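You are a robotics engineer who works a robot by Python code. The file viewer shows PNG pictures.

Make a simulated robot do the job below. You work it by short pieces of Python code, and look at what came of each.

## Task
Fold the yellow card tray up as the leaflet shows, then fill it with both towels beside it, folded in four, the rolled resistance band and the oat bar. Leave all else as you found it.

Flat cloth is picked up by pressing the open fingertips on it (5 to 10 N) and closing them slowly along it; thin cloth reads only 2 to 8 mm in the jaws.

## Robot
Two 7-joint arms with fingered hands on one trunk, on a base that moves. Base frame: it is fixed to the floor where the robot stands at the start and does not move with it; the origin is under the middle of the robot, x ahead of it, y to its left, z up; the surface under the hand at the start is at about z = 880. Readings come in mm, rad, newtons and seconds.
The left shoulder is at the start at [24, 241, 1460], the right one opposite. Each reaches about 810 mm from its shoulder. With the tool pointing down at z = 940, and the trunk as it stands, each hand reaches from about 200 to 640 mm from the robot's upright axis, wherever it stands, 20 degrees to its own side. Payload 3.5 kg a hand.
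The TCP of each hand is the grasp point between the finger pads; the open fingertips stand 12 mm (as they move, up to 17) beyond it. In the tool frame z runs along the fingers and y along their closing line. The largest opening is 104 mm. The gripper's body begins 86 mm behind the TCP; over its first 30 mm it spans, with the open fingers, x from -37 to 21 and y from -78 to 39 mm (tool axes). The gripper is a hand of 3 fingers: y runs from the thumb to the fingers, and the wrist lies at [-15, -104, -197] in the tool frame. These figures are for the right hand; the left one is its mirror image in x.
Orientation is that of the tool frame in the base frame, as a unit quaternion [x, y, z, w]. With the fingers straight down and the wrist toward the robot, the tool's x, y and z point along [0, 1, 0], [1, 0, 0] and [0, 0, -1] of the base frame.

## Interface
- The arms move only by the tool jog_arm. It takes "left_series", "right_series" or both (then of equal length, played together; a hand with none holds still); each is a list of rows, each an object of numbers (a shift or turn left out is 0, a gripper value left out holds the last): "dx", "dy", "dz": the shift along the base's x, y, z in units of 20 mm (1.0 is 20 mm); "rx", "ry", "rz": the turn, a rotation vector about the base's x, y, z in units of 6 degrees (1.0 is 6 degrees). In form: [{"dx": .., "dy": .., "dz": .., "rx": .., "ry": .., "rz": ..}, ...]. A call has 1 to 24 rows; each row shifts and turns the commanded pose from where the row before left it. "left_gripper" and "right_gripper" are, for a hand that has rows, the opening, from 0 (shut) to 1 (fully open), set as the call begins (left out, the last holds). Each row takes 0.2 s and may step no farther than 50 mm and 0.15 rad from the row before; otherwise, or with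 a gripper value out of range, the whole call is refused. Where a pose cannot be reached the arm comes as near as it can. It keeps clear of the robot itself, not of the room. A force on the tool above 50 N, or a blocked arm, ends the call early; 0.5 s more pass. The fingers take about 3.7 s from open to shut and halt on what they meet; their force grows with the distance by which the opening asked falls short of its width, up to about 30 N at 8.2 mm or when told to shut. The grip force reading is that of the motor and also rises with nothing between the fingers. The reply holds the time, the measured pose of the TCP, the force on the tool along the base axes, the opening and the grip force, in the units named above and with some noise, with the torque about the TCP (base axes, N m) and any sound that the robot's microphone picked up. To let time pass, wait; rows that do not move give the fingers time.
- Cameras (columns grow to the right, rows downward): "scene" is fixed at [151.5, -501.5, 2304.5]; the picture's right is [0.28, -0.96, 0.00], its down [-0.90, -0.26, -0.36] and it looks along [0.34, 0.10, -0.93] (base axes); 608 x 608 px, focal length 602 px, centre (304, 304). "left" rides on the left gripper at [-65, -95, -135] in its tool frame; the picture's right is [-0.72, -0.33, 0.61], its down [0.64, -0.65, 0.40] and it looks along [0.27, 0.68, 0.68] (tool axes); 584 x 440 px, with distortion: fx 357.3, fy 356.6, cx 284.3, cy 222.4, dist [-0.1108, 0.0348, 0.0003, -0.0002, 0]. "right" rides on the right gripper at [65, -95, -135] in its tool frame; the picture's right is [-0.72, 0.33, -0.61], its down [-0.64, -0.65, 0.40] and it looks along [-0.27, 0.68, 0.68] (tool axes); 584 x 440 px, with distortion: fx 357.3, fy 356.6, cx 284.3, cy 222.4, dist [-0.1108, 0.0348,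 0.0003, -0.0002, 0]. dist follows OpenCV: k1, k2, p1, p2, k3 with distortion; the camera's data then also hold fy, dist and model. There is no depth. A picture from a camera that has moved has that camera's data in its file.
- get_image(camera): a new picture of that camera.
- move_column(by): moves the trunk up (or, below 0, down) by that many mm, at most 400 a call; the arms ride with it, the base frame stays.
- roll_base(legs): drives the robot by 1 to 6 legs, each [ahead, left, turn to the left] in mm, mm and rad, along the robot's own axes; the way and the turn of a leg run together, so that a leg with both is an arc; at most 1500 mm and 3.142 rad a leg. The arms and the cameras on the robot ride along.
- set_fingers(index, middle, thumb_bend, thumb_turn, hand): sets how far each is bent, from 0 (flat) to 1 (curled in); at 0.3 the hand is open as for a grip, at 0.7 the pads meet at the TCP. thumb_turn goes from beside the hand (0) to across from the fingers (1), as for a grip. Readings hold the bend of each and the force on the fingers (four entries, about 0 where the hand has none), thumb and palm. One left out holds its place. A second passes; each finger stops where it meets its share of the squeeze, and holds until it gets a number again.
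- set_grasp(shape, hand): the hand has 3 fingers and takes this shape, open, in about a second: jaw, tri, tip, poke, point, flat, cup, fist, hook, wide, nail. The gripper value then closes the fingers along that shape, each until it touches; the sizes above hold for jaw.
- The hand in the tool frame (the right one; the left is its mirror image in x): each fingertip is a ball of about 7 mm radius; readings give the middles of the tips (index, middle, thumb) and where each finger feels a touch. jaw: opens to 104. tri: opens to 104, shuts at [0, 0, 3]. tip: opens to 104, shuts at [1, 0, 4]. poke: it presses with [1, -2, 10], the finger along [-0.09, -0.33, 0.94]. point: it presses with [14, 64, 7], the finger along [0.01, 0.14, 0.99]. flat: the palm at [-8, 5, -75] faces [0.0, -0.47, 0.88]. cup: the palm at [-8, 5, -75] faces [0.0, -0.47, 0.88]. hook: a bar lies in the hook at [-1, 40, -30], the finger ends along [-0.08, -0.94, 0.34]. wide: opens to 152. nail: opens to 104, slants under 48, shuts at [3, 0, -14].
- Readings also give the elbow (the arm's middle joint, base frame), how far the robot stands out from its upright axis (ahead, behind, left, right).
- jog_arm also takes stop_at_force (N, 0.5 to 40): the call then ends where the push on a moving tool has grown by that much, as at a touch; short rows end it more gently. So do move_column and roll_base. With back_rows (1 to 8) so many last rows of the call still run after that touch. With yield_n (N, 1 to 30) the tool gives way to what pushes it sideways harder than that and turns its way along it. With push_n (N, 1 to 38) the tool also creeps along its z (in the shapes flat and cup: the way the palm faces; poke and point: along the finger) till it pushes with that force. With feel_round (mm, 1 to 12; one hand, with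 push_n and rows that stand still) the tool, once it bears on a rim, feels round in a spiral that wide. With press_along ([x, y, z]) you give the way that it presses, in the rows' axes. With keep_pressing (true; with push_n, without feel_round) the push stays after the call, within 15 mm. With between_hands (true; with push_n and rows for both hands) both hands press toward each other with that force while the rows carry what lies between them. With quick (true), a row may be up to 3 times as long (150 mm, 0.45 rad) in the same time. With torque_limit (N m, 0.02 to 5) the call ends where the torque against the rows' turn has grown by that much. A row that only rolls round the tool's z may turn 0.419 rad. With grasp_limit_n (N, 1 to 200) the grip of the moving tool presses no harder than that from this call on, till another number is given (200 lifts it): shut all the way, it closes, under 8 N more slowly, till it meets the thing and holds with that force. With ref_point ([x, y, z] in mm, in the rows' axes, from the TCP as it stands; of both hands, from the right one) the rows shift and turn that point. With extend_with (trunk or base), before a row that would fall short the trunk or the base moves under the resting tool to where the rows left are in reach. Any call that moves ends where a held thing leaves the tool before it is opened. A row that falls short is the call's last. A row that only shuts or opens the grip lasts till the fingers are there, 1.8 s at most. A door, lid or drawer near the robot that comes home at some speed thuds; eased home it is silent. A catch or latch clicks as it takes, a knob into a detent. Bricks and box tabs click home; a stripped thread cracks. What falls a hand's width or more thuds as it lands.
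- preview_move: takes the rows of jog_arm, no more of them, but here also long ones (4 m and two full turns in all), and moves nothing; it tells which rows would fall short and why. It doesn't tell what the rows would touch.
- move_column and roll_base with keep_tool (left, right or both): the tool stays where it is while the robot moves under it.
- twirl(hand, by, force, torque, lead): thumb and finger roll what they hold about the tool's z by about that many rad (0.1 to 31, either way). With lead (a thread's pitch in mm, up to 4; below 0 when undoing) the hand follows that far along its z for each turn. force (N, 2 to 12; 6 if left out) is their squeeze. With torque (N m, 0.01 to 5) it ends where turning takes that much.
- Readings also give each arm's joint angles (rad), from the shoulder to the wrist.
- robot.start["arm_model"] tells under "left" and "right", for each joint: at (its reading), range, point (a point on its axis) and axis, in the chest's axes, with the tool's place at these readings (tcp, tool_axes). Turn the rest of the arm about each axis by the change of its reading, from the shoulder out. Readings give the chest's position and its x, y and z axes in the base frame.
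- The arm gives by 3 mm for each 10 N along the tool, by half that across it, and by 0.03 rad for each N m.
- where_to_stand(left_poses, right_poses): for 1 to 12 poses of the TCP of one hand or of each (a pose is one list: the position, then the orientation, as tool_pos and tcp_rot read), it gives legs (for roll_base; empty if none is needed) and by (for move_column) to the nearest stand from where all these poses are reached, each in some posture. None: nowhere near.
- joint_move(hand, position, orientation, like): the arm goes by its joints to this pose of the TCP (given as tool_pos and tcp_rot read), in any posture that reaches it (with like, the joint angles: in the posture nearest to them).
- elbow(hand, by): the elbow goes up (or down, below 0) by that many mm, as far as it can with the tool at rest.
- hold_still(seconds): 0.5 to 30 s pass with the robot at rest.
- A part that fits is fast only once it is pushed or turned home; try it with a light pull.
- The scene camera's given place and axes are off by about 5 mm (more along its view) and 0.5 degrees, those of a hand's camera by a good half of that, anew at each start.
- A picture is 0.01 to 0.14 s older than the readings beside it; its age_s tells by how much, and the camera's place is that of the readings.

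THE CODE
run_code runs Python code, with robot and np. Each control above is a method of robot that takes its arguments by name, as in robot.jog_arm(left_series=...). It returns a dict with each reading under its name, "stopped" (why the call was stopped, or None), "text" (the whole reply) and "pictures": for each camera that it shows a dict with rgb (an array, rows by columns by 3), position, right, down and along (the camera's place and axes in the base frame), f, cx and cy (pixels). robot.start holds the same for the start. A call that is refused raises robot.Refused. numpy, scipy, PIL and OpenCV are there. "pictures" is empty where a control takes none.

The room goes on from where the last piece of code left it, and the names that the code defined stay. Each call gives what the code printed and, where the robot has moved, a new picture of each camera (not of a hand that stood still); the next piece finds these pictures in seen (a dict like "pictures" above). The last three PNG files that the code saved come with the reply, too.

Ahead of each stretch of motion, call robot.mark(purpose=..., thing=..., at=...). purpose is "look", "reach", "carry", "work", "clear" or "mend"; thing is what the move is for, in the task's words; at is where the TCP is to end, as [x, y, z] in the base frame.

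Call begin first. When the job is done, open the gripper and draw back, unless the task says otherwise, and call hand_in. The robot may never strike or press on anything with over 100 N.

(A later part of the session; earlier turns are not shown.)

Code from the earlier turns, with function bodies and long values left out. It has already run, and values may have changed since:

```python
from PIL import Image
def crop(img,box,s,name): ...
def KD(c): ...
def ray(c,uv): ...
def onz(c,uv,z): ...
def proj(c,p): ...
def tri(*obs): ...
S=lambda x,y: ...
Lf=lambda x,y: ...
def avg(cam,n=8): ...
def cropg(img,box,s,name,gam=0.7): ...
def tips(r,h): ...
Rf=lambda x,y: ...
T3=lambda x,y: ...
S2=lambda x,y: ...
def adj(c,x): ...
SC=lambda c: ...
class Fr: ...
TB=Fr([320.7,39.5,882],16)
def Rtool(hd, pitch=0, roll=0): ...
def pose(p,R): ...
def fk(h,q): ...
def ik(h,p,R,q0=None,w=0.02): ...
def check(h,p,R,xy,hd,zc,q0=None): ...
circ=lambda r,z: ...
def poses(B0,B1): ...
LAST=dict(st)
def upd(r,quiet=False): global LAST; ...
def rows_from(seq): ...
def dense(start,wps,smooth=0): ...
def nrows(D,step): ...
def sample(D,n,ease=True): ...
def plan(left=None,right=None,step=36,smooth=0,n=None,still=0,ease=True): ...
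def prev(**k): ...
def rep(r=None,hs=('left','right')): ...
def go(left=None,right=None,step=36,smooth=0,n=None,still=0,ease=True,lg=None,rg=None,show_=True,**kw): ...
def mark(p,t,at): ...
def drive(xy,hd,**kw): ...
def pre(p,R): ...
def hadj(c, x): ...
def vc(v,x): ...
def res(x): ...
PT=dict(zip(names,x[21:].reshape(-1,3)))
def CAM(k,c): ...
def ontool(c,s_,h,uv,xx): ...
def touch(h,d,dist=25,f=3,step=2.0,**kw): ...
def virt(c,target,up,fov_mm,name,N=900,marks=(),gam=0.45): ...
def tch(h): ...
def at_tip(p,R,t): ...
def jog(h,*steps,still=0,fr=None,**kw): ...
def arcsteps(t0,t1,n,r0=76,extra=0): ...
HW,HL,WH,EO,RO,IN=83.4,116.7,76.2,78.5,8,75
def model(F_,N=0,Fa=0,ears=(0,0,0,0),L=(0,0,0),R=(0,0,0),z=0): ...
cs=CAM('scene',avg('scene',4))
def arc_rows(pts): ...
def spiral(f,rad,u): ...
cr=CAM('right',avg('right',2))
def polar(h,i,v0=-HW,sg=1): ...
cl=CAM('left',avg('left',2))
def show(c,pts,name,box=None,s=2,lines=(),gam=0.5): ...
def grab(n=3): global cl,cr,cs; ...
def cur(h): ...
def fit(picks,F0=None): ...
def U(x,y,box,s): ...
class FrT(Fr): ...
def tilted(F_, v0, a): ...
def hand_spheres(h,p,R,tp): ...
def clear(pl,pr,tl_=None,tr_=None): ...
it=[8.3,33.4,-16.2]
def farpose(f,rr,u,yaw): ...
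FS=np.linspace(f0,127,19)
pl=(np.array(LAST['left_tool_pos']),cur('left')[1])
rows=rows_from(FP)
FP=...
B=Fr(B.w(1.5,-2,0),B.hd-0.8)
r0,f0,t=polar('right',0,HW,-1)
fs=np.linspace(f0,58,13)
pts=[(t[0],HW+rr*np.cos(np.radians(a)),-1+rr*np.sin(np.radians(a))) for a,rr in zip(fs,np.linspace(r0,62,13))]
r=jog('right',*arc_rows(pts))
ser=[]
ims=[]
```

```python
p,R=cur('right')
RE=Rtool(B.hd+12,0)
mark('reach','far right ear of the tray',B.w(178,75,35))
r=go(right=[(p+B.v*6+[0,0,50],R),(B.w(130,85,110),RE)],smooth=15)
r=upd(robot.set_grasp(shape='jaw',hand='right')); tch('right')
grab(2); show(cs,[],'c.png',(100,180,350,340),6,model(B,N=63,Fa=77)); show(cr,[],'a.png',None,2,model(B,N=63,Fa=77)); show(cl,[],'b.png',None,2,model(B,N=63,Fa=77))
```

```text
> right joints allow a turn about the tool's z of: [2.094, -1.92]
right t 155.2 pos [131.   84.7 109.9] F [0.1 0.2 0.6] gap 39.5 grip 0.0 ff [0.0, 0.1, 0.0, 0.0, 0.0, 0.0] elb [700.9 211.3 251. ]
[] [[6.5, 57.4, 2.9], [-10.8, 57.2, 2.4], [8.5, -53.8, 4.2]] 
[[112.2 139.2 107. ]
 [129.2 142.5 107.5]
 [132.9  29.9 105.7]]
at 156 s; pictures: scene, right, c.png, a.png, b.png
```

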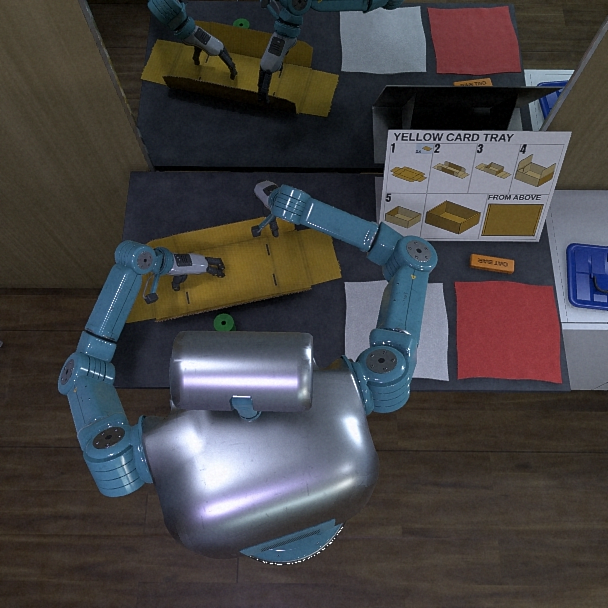

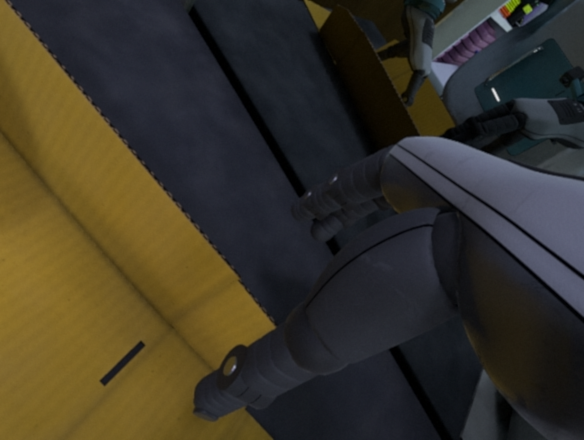

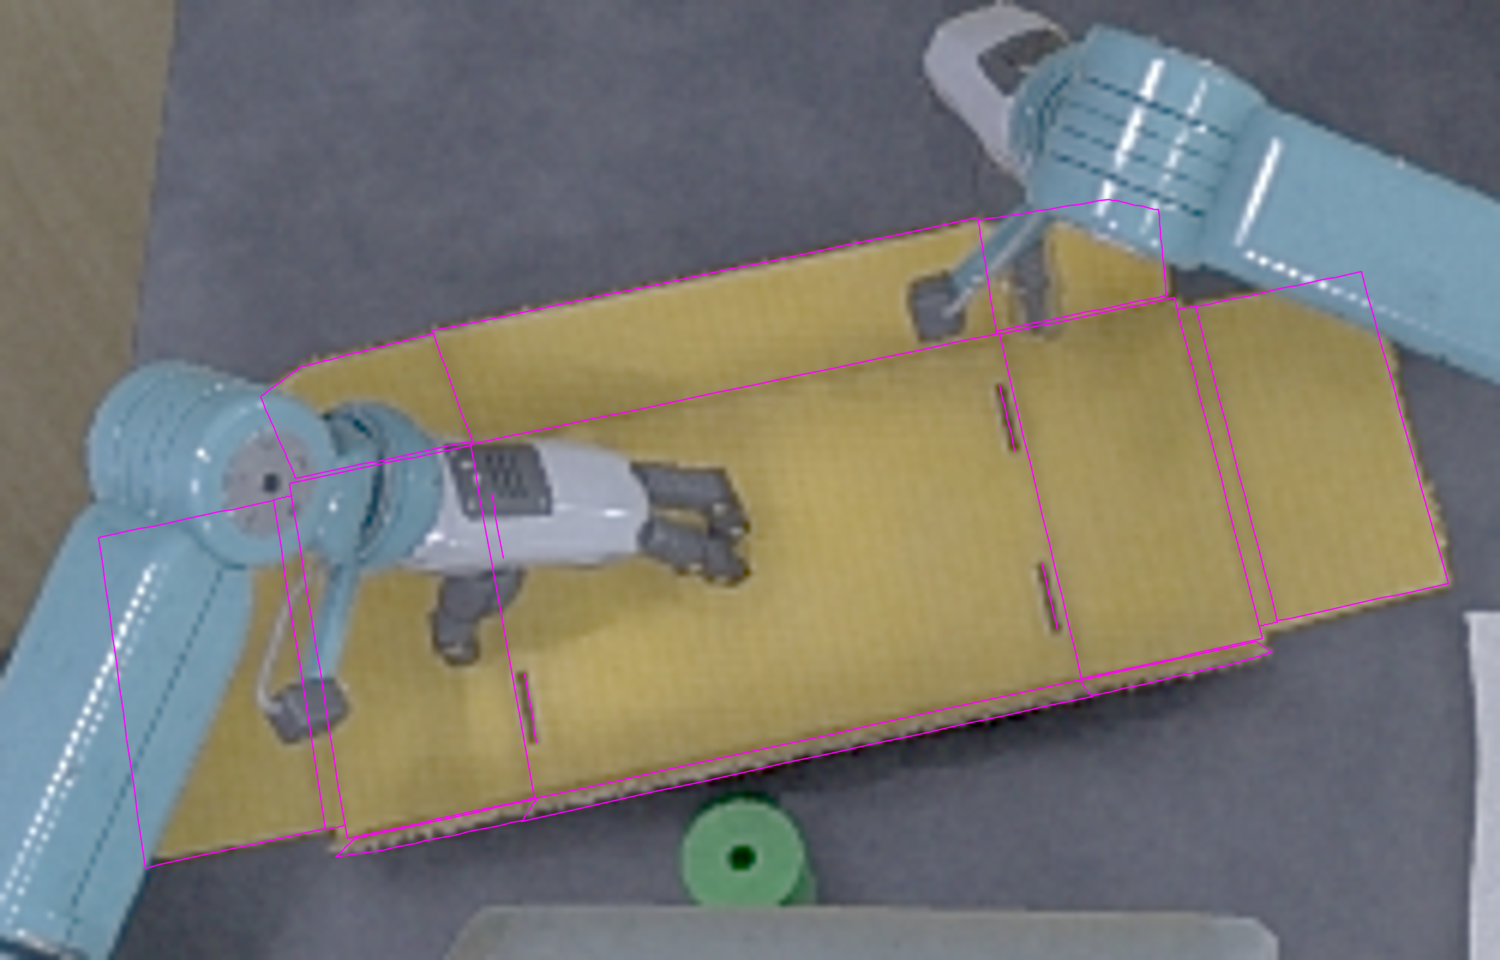

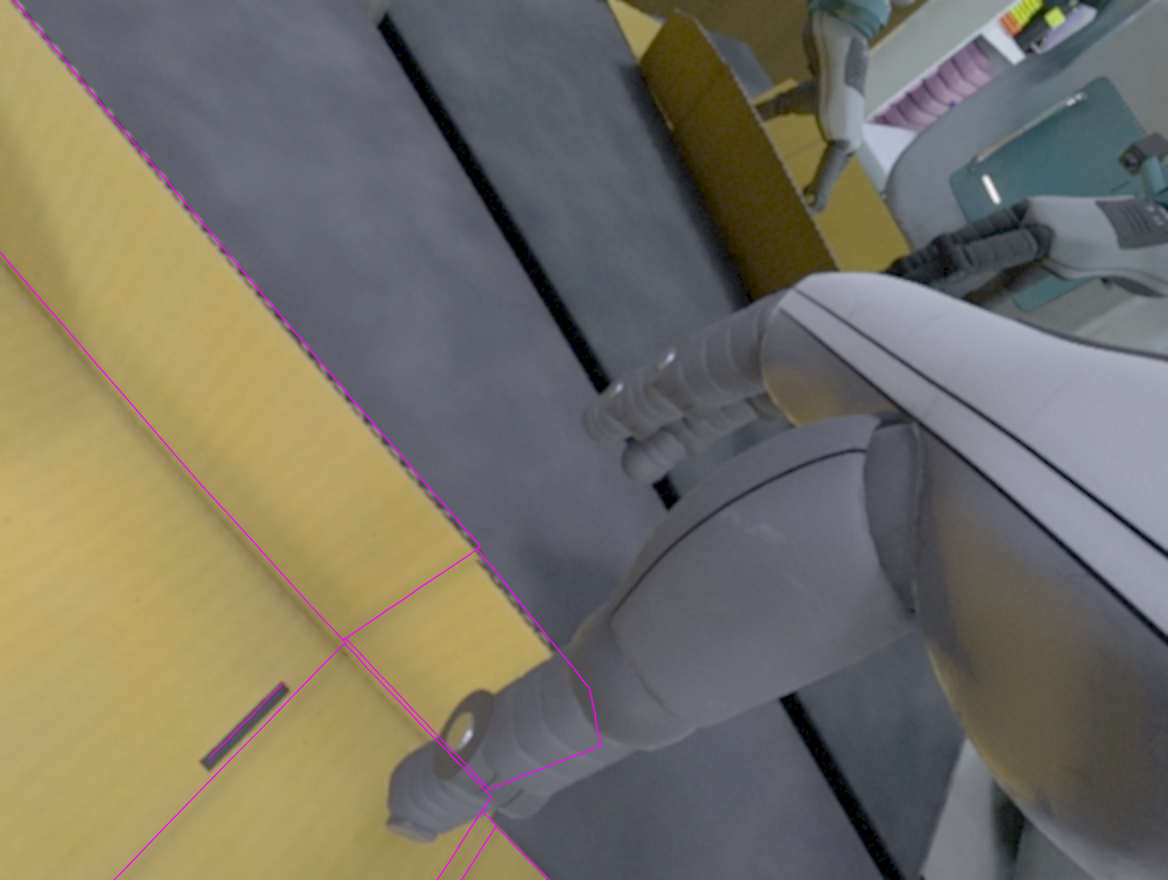

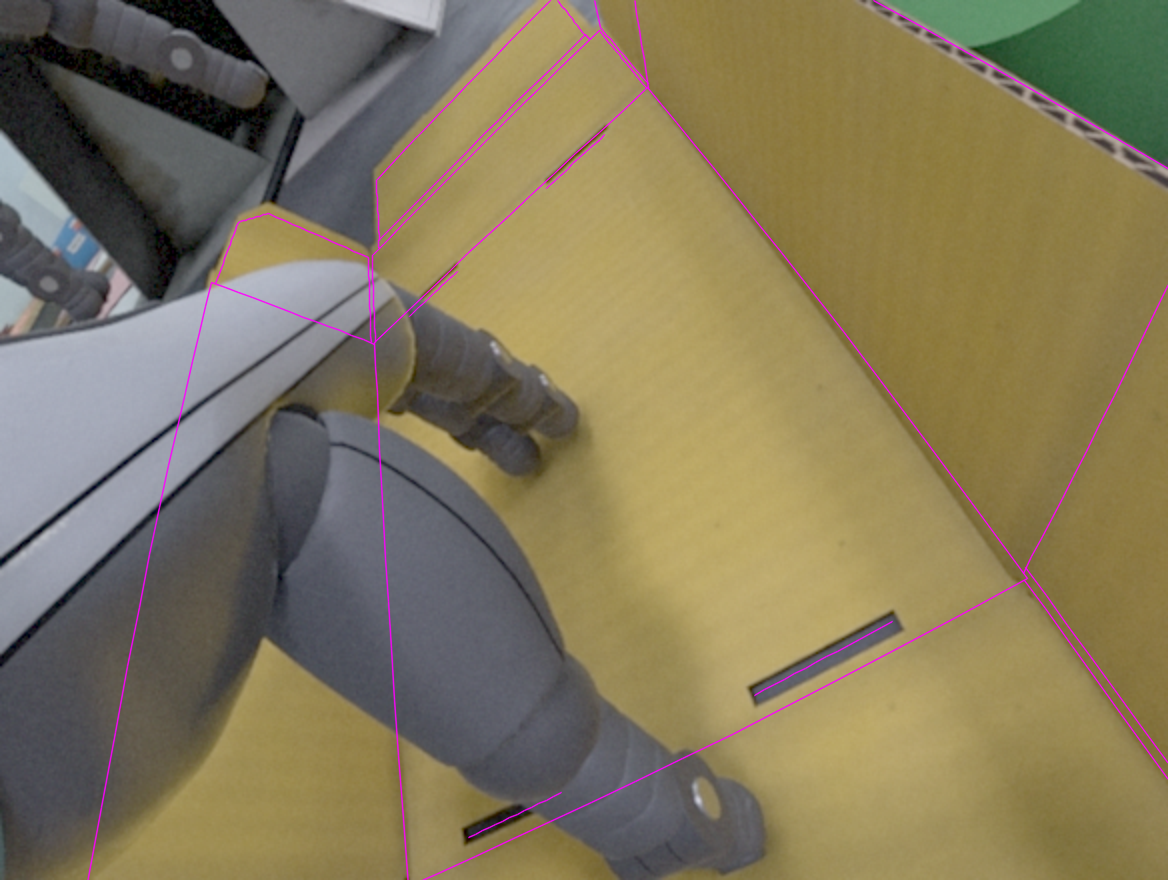

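```python
IJ=[6.2,47.5,3.8]
def ear_pt(su,sv,ang,rho=53,z=35,v0=90): a=np.radians(ang); return B.w(su*(115.5+rho*np.cos(a)),sv*(v0-rho*np.sin(a)),z)
st_=at_tip(B.w(166,122,35),RE,IJ)
r=go(right=[(st_[0]+[0,0,45],RE),st_],smooth=20,rg=0.8,step=26); IJ=LAST['right_fingertips'][0]; tch('right')
mark('work','far right ear of the tray',at_tip(ear_pt(1,1,122),RE,IJ)[0])
r=go(right=[at_tip(ear_pt(1,1,a),RE,IJ) for a in np.arange(-10,123,12)],step=11,still=2); tch('right')
grab(2); show(cs,[],'c.png',(100,180,350,340),6,model(B,N=63,Fa=70,ears=(0,0,0,130))); show(cr,[],'a.png',None,2,model(B,N=63,Fa=70,ears=(0,0,0,130)))
```

```text
> right joints allow a turn about the tool's z of: [2.269, -1.745]
right t 159.5 pos [181.9  77.4  39. ] F [-0.   0.4  0.6] gap 82.6 grip 0.0 ff [0.0, 0.0, 0.0, 0.0, 0.0, 0.1] elb [742.5 185.8 230. ]
[] [[6.1, 48.7, 4.2], [-11.4, 49.0, 4.2], [-0.3, -48.5, 3.8]] 
[[165.6 123.7  34.5]
 [182.6 127.7  34.5]
 [192.5  30.1  35.5]]
  > right joints allow a turn about the tool's z of: [2.094, -3.665]
right t 163.7 pos [104.2  -0.7  38.9] F [ 2.2  3.6 -0.2] gap 81.2 grip 0.1 ff [3.4, 0.0, 0.0, 0.0, 0.0, 0.0] elb [716.9 183.8 204. ]
['right_touch: [[8.9, 42.8, 4.0], -, -]'] [[6.7, 47.9, 4.2], [-11.4, 49.0, 4.2], [-0.3, -48.5, 3.8]] 
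[[ 88.1  44.9  34.8]
 [105.6  49.6  34.8]
 [114.2 -48.2  35. ]]
at 164 s; pictures: scene, right, c.png, a.png
```

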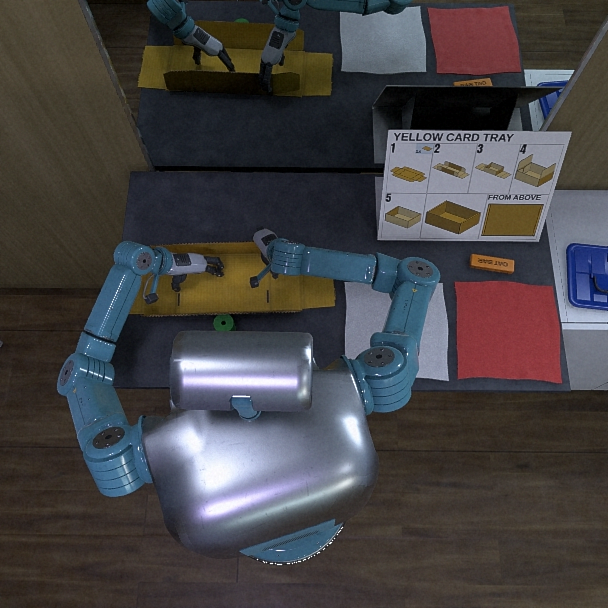

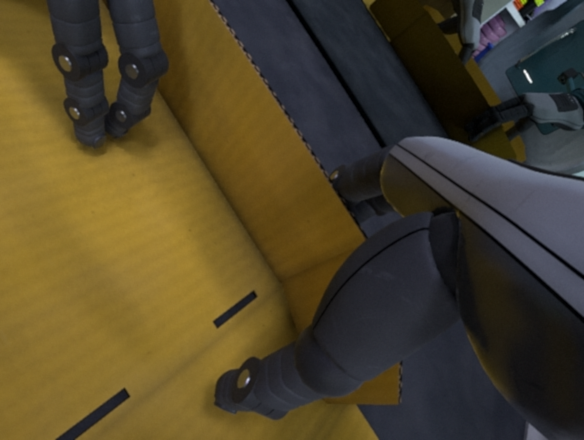

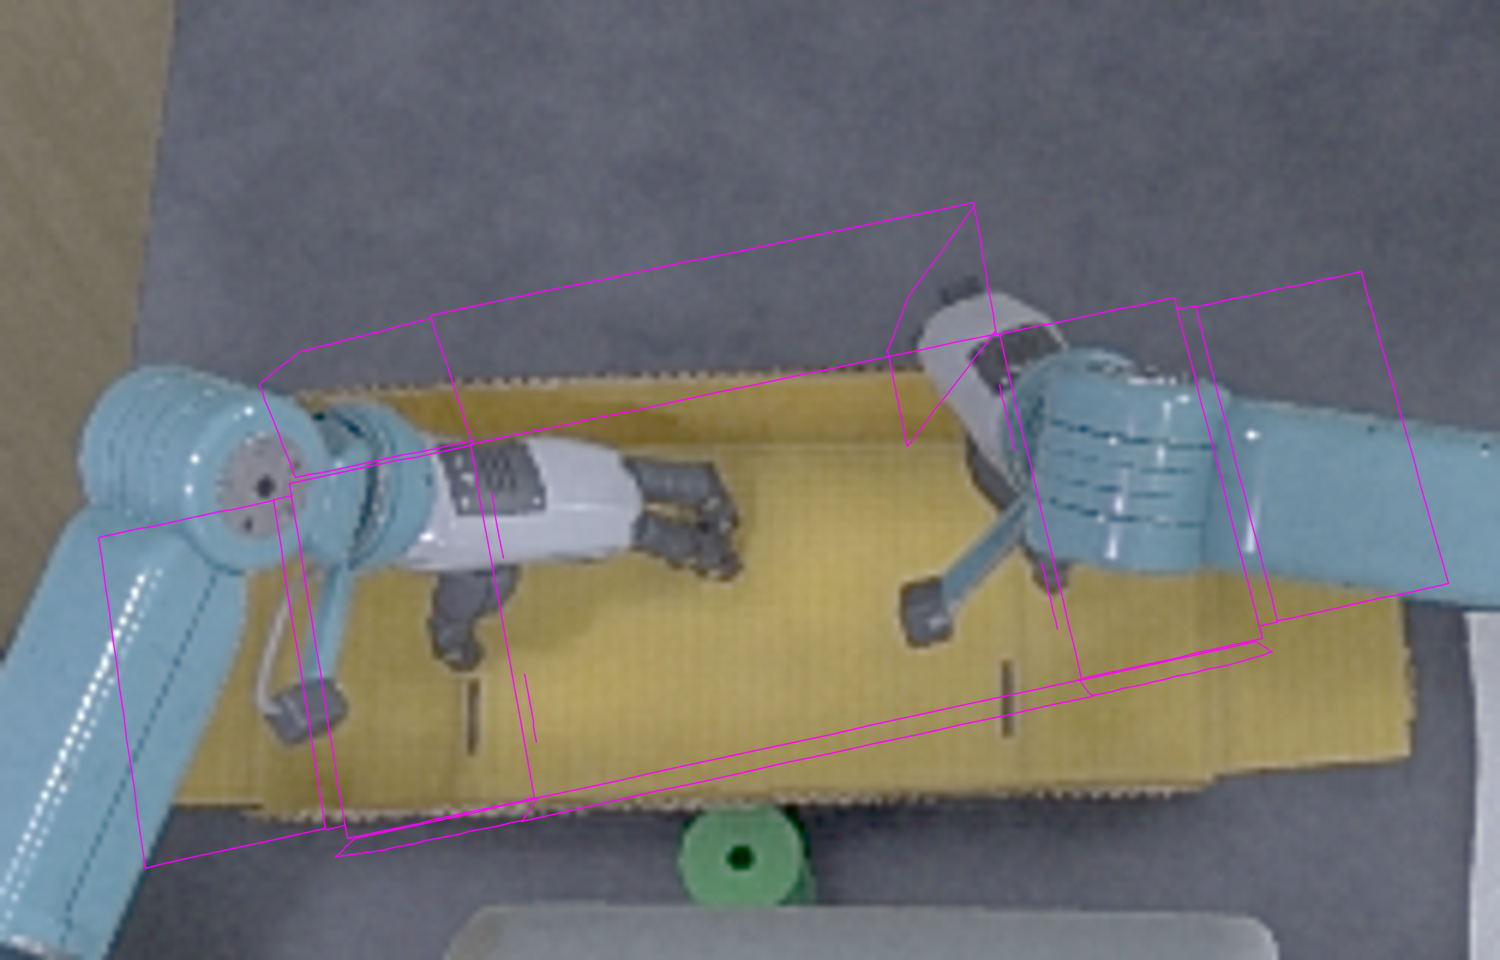

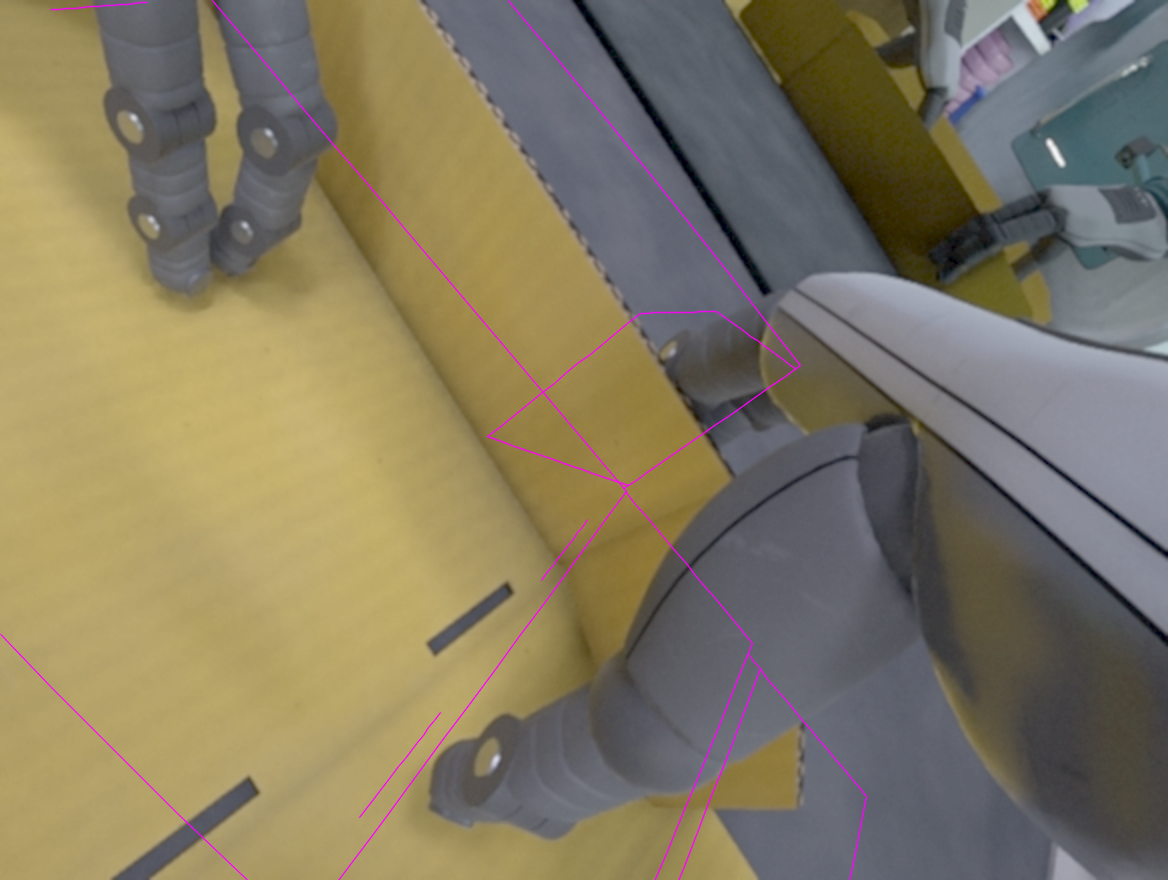

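```python
bx=(100,180)
B=fit([(cs,(-111.6,-43,0),U(472,716,bx,6),1),(cs,(111.6,-43,0),U(1007,698,bx,6),1),(cs,(278.5,-76.5,0),U(1410,755,bx,6),1),(cr,(111.6,43,0),U(471,619,(0,0),2),.4),(cr,(111.6,-27,0),U(253,785,(0,0),2),.4)],Fr(B.o,18)); FRM=B
tch('right'); tch('left'); print('band',B.l(PT['band top']))
mark('mend','far right ear of the tray',cur('right')[0]+B.v*32)
r=jog('right',(0,4,0),(0,7,0),(0,7,0),(0,7,0),(0,7,0),(0,4,0)); rep(r,['left'])
grab(2); show(cs,[],'c.png',(100,180,350,340),6,model(B,N=63,Fa=77,ears=(0,0,0,10))); show(cr,[],'a.png',None,2,model(B,N=63,Fa=77,ears=(0,0,0,10))); show(cl,[],'b.png',None,2,model(B,N=63,Fa=77,ears=(0,0,0,10)))
```

```text
fit [273.3 271.5   0. ] 18.23 res [ 0.9  0.2  0.3  0.1 -0.1  0.7 -0.2 -0.4  0.2 -0.3]
['right_touch: [[8.9, 42.8, 4.0], -, -]'] [[6.7, 47.9, 4.2], [-11.4, 49.0, 4.2], [-0.3, -48.5, 3.8]] 
[[ 89.5  85.2  34.8]
 [105.8  93.2  34.8]
 [133.   -1.1  35. ]]
['left_touch: [-, [7.5, 63.1, 11.9], [-3.3, -61.3, 7.7]]'] [[-5.9, 58.4, 2.3], [10.8, 59.4, 5.0], [-2.3, -55.0, 0.9]] 
[[  -6.3   18.     9.8]
 [ -10.8   34.1    7.3]
 [-114.3  -16.6    7.8]]
band [   5.6 -127.    50.4]
  > right joints allow a turn about the tool's z of: [2.618, -2.443]
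right t 165.5 pos [113.1  78.   39.3] F [ 0.1 -0.   0.1] gap 82.9 grip 0.1 ff [0.1, 0.1, 0.1, 0.0, 0.1, 0.0] elb [709.1 189.2 209. ]
[] [[5.7, 48.9, 3.6], [-11.4, 49.0, 4.2], [-0.3, -48.5, 3.8]] 
[[ 88.8 120.8  35.8]
 [104.5 127.5  35.2]
 [132.3  33.5  35.4]]
  > right joints allow a turn about the tool's z of: [2.618, -2.443]
left t 165.5 pos [-61.3   3.6   9.7] F [-0.3 -2.9 22.4] gap 91.6 grip 0.0 ff [0.1, 12.6, 0.0, 0.0, 12.4, 0.0] elb [ 15.8 -15.7 163. ]
at 166 s; pictures: scene, right, c.png, a.png, b.png
```

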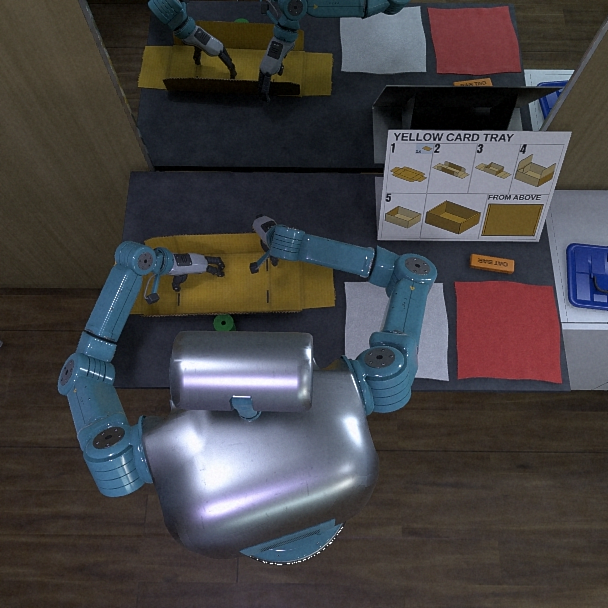

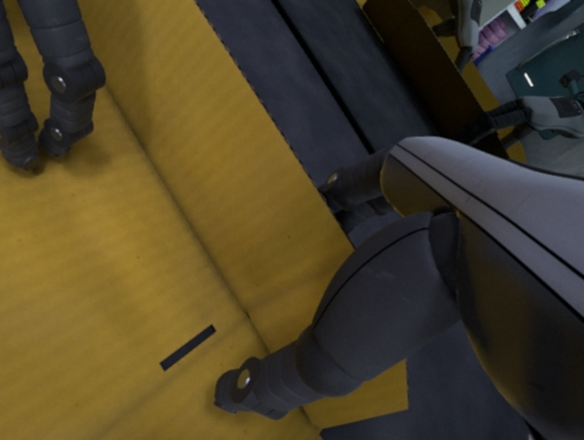

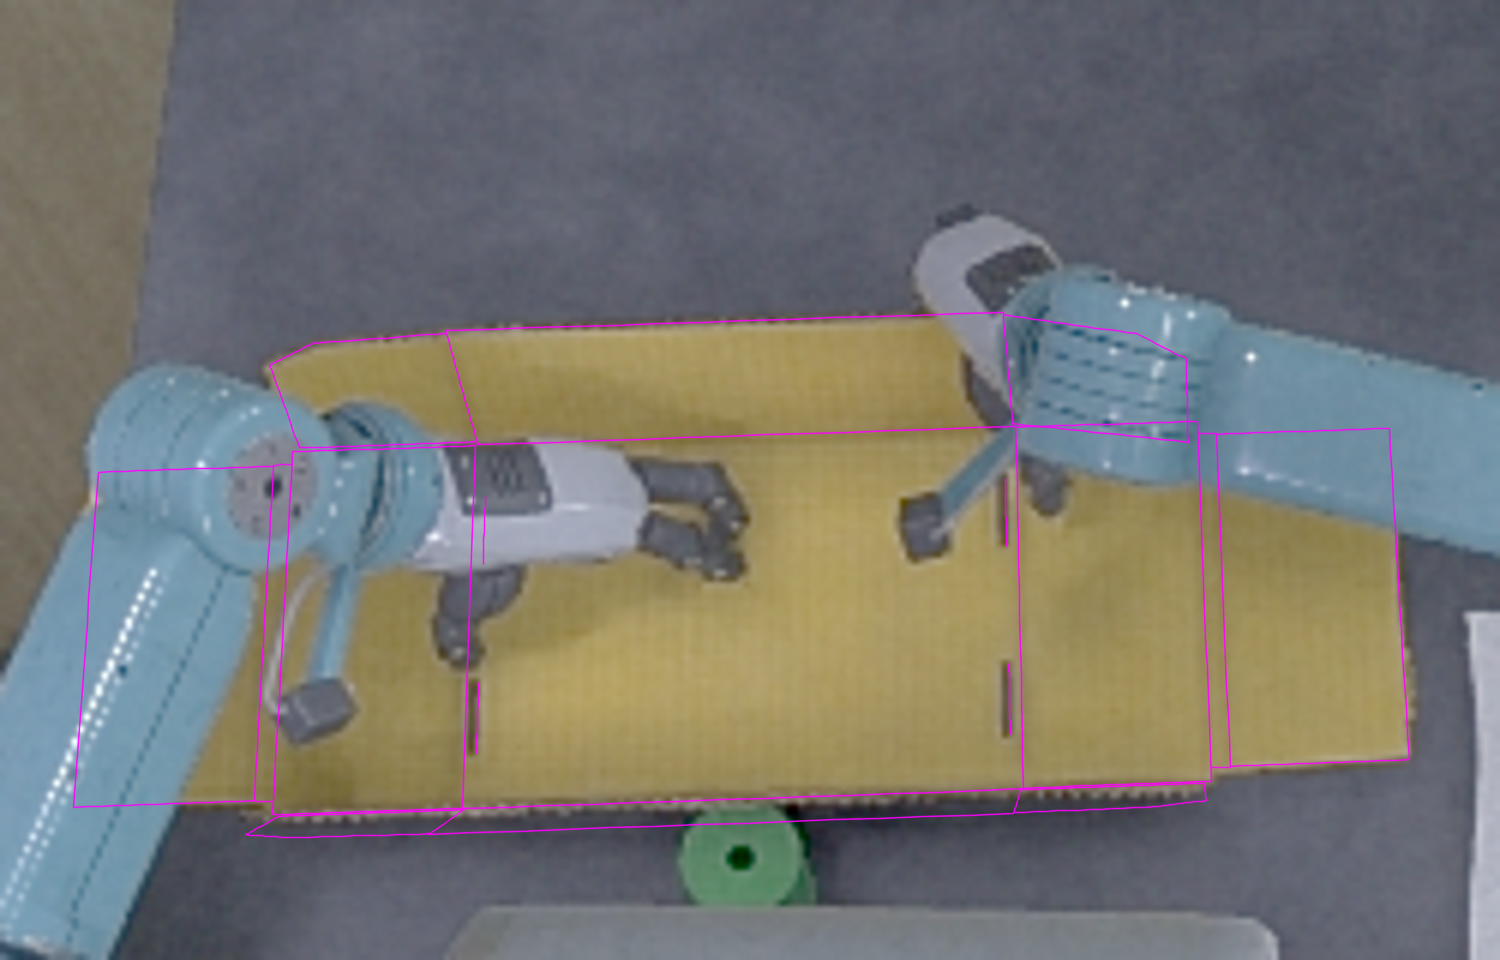

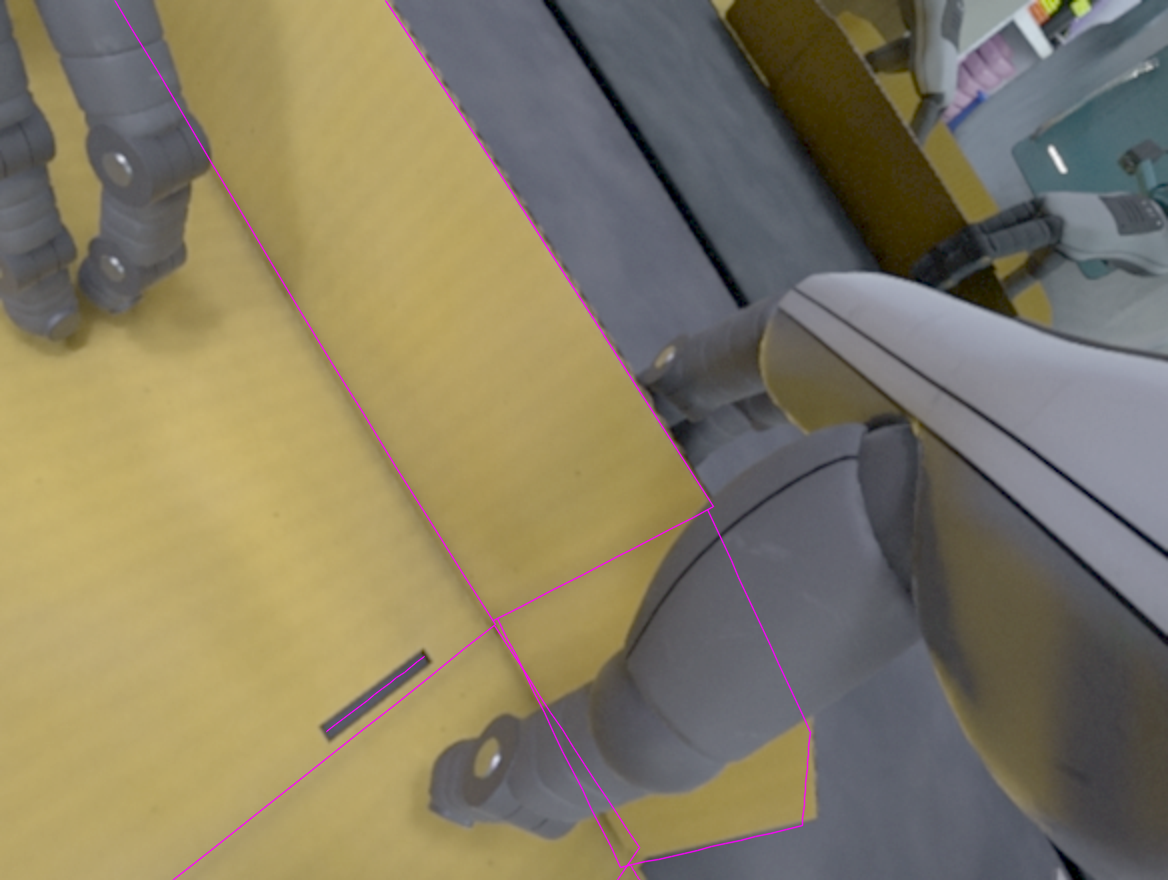

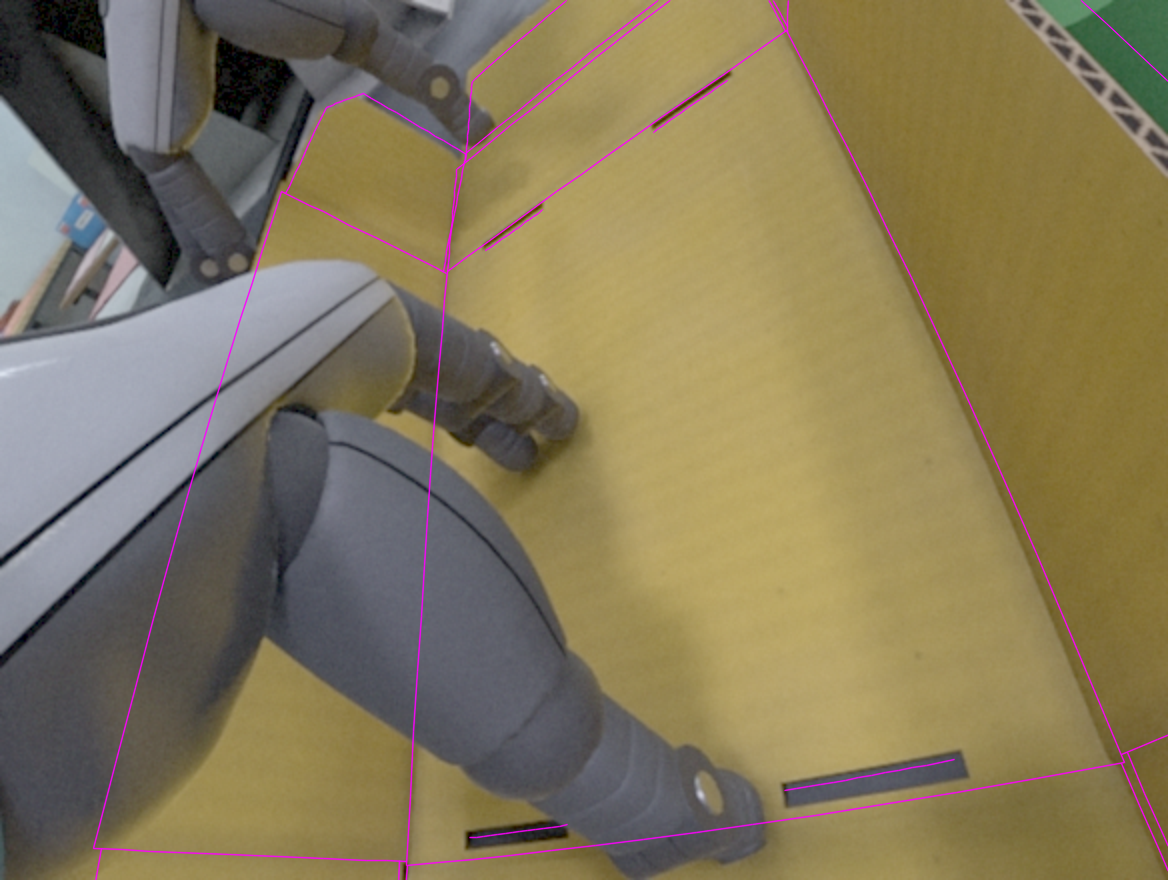

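```python
TJ=[0,-59,1.8]; OPENR=[[6.2,58.1,2.9],[-11.4,59,4],[0,-59,1.8]]
def earpose(su,sv,ang,yaw,pitch=38,rho=63,z=None,v0=88,zz=(15,38)):
    a=np.radians(ang); z=np.interp(ang,[0,60],zz) if z is None else z
    return at_tip(B.w(su*(115.5+rho*np.cos(a)),sv*(v0-rho*np.sin(a)),z),Rtool(B.hd+su*yaw,pitch),TJ)
AS=np.arange(-18,133,10)
EF=[earpose(1,1,a,np.interp(a,[20,130],[75,48])) for a in AS]
EN=[earpose(1,-1,a,50,v0=90,zz=(15,44)) for a in AS]
pl=(np.array(LAST['left_tool_pos']),cur('left')[1])
print([float(clear(pl,q,None,OPENR)[0]) for q in EF]); print([float(clear(pl,q,None,OPENR)[0]) for q in EN])
p,R=cur('right'); e0=EF[0]
app=[(p+[0,0,75],R),(e0[0]+[0,0,85]+B.u*15,e0[1]),(e0[0]+B.u*10+[0,0,10],e0[1]),e0]
prev(right=app,smooth=20); prev(right=[e0]+EF[::3],step=45)
for q in (EF[0],EF[8],EF[-1],EN[0],EN[-1]):
    s_=hand_spheres('right',*q,OPENR); print(TB.l(s_[12,:3]),B.l(s_[18,:3]))
```

```text
[108.5, 103.2, 97.3, 91.8, 86.5, 82.6, 78.4, 74.3, 70.1, 64.4, 58.8, 54.6, 52.1, 52.0, 55.0, 52.9]
[109.7, 105.7, 101.2, 97.4, 93.1, 88.7, 84.2, 80.0, 75.2, 67.6, 59.9, 51.7, 43.5, 34.1, 23.8, 14.9]
preview 17 every row is in reach
right fingertips at the last pose, as now bent (base frame): [[804.0, -196.0, 962.0], [821.0, -194.0, 962.0], [815.0, -272.0, 903.0]]
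preview 14 every row is in reach
right fingertips at the last pose, as now bent (base frame): [[749.0, -124.0, 984.0], [765.0, -130.0, 985.0], [723.0, -197.0, 925.0]]
[601.7 365.5 144. ] [267.3  15.5 100.6]
[568.1 261.4 167. ] [219.1 -74.5 123.6]
[475.9 226.1 167. ] [113.5 -82.5 123.6]
[586.8  84.1 144. ] [ 219.9 -231.6  100.6]
[482.2 146.4 173. ] [ 117.8 -165.3  129.6]
at 168 s; pictures: scene
```

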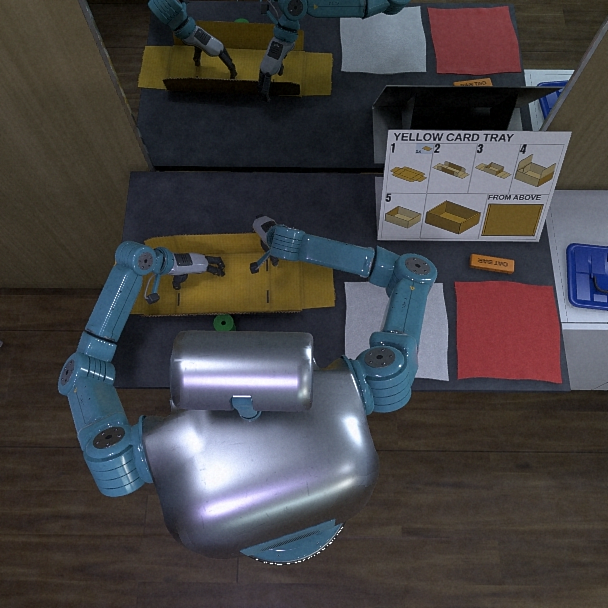

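```python
mark('mend','far right ear of the tray',e0[0])
r=go(right=app,smooth=20,rg=1.0); tch('right')
mark('work','far right ear of the tray',EF[7][0])
r=go(right=EF[1:8],step=11,still=1); tch('right'); rep(r,['left'])
grab(2); M=model(B,N=69,Fa=77,ears=(0,0,0,60)); show(cs,[],'c.png',(100,180,400,340),5,M); show(cl,[],'b.png',None,2,M)
```

```text
> right joints allow a turn about the tool's z of: [0.349, -2.269]
right t 172.2 pos [131.8 120.5  53.5] F [-0.1  1.4  1.7] gap 96.3 grip 0.0 ff [0.0, 0.0, 0.0, 0.0, 0.0, 0.1] elb [761.3 138.8 178. ]
[] [[6.0, 59.2, 2.2], [-10.6, 59.2, 4.3], [0.1, -59.8, 1.7]] 
[[ 84.1 127.1  88.5]
 [ 87.2 143.5  86.9]
 [176.1 108.4  15.1]]
  > right joints allow a turn about the tool's z of: [0.0, -4.538]
right t 174.7 pos [112.1  55.7  72.4] F [0.8 2.  1.7] gap 94.4 grip 0.0 ff [0.0, 0.0, 0.0, 0.0, 1.0, 0.1] elb [811.3 131.8 222. ]
['right_touch: [-, -, [5.1, -56.2, 3.4]]'] [[6.0, 59.2, 2.2], [-10.6, 59.2, 4.3], [0.0, -60.6, 1.1]] 
[[ 65.4  68.6 107. ]
 [ 70.5  84.4 105.3]
 [155.7  37.6  34.4]]
  > right joints allow a turn about the tool's z of: [0.0, -4.538]
left t 174.7 pos [-59.6   5.3   9.4] F [ 0.9  3.2 24.3] gap 91.6 grip 0.0 ff [0.0, 13.7, 0.0, 0.0, 12.9, 0.0] elb [ 17.3 -14.  163. ]
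at 175 s; pictures: scene, right, c.png, b.png
```

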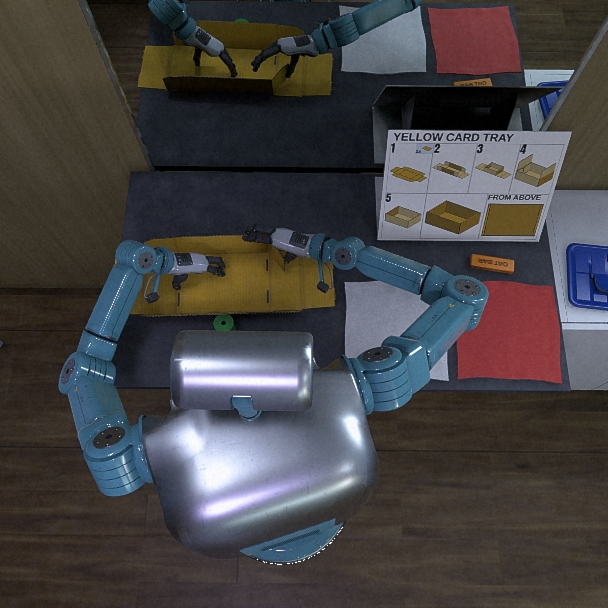

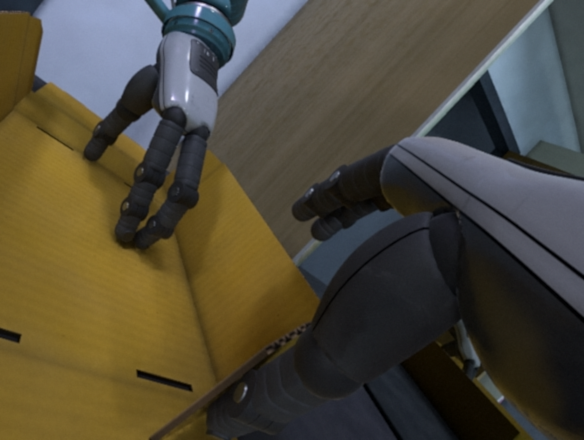

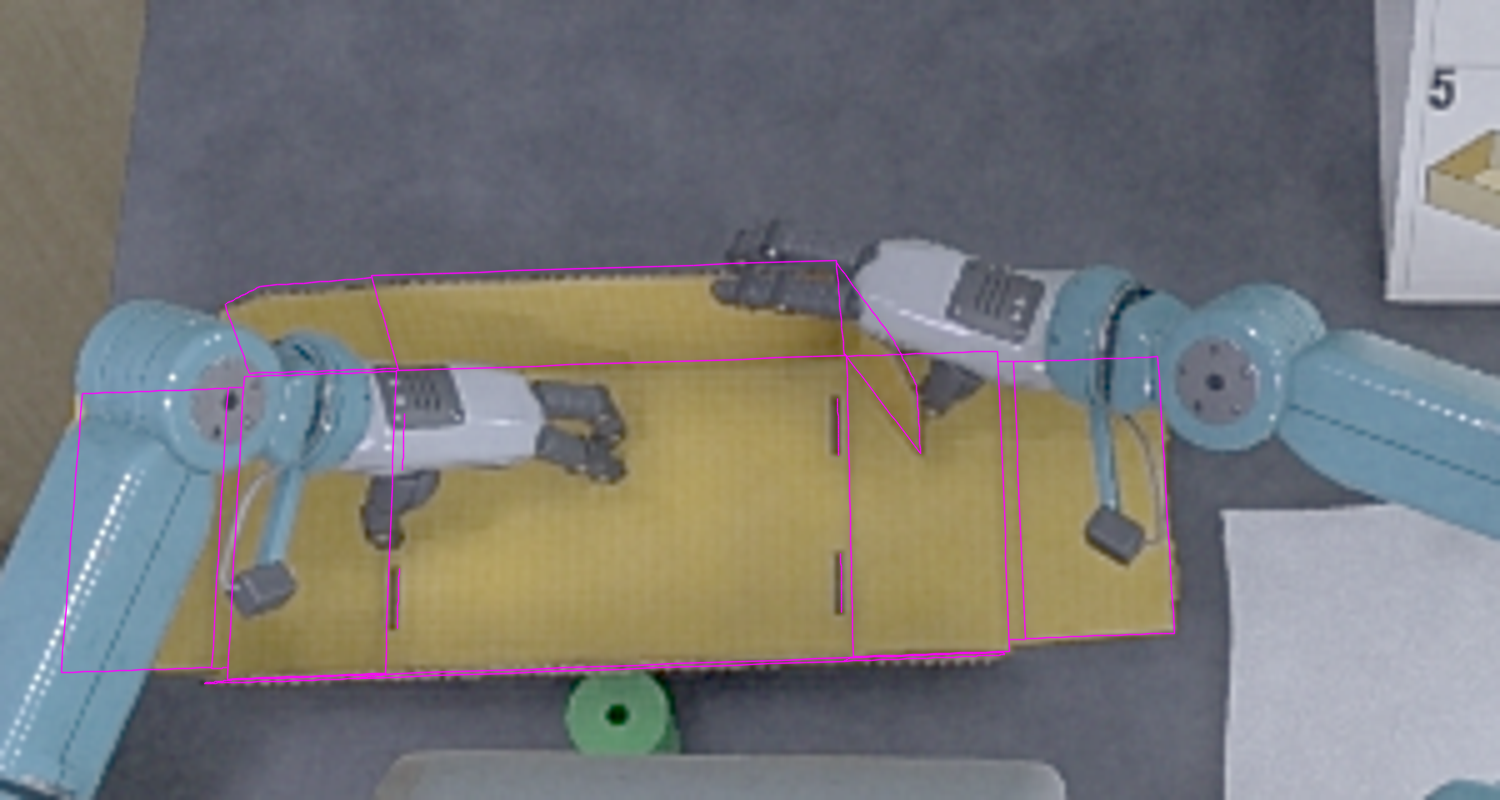

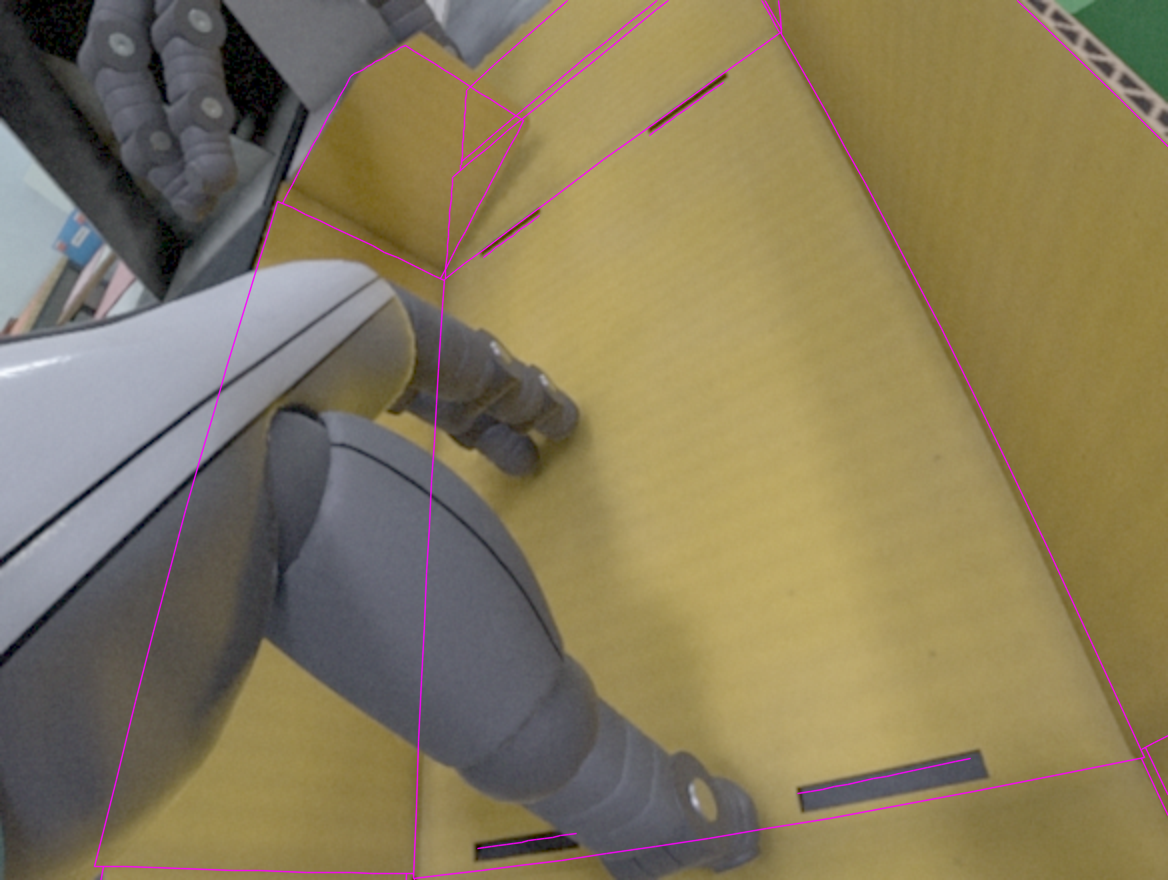

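```python
mark('work','far right ear of the tray',EF[-1][0])
r=go(right=EF[8:],step=12,still=2); tch('right'); rep(r,['left'])
grab(2); M=model(B,N=69,Fa=68,ears=(0,0,0,132)); show(cr,[],'c.png',None,2,M); show(cl,[],'b.png',None,2,M)
```

```text
> right joints allow a turn about the tool's z of: [0.349, -5.061]
right t 177.6 pos [40.  71.2 76.4] F [1.4 1.3 1.4] gap 90.7 grip 0.1 ff [0.0, 0.0, 0.0, 0.0, 0.4, 0.1] elb [720.1 220.3 304. ]
['right_touch: [-, -, [-0.1, -49.8, 7.4]]'] [[6.0, 59.2, 2.2], [-10.6, 59.2, 4.3], [0.2, -55.0, 1.8]] 
[[  0.3  98.9 111. ]
 [ 10.5 112.1 109.4]
 [ 71.3  42.8  41.2]]
  > right joints allow a turn about the tool's z of: [0.349, -5.061]
left t 177.6 pos [-59.9   5.5   9.7] F [ 0.2  2.8 23.9] gap 91.8 grip 0.0 ff [0.0, 15.1, 0.0, 0.1, 12.1, 0.1] elb [ 17.  -15.1 163. ]
at 178 s; pictures: scene, right, c.png, b.png
```

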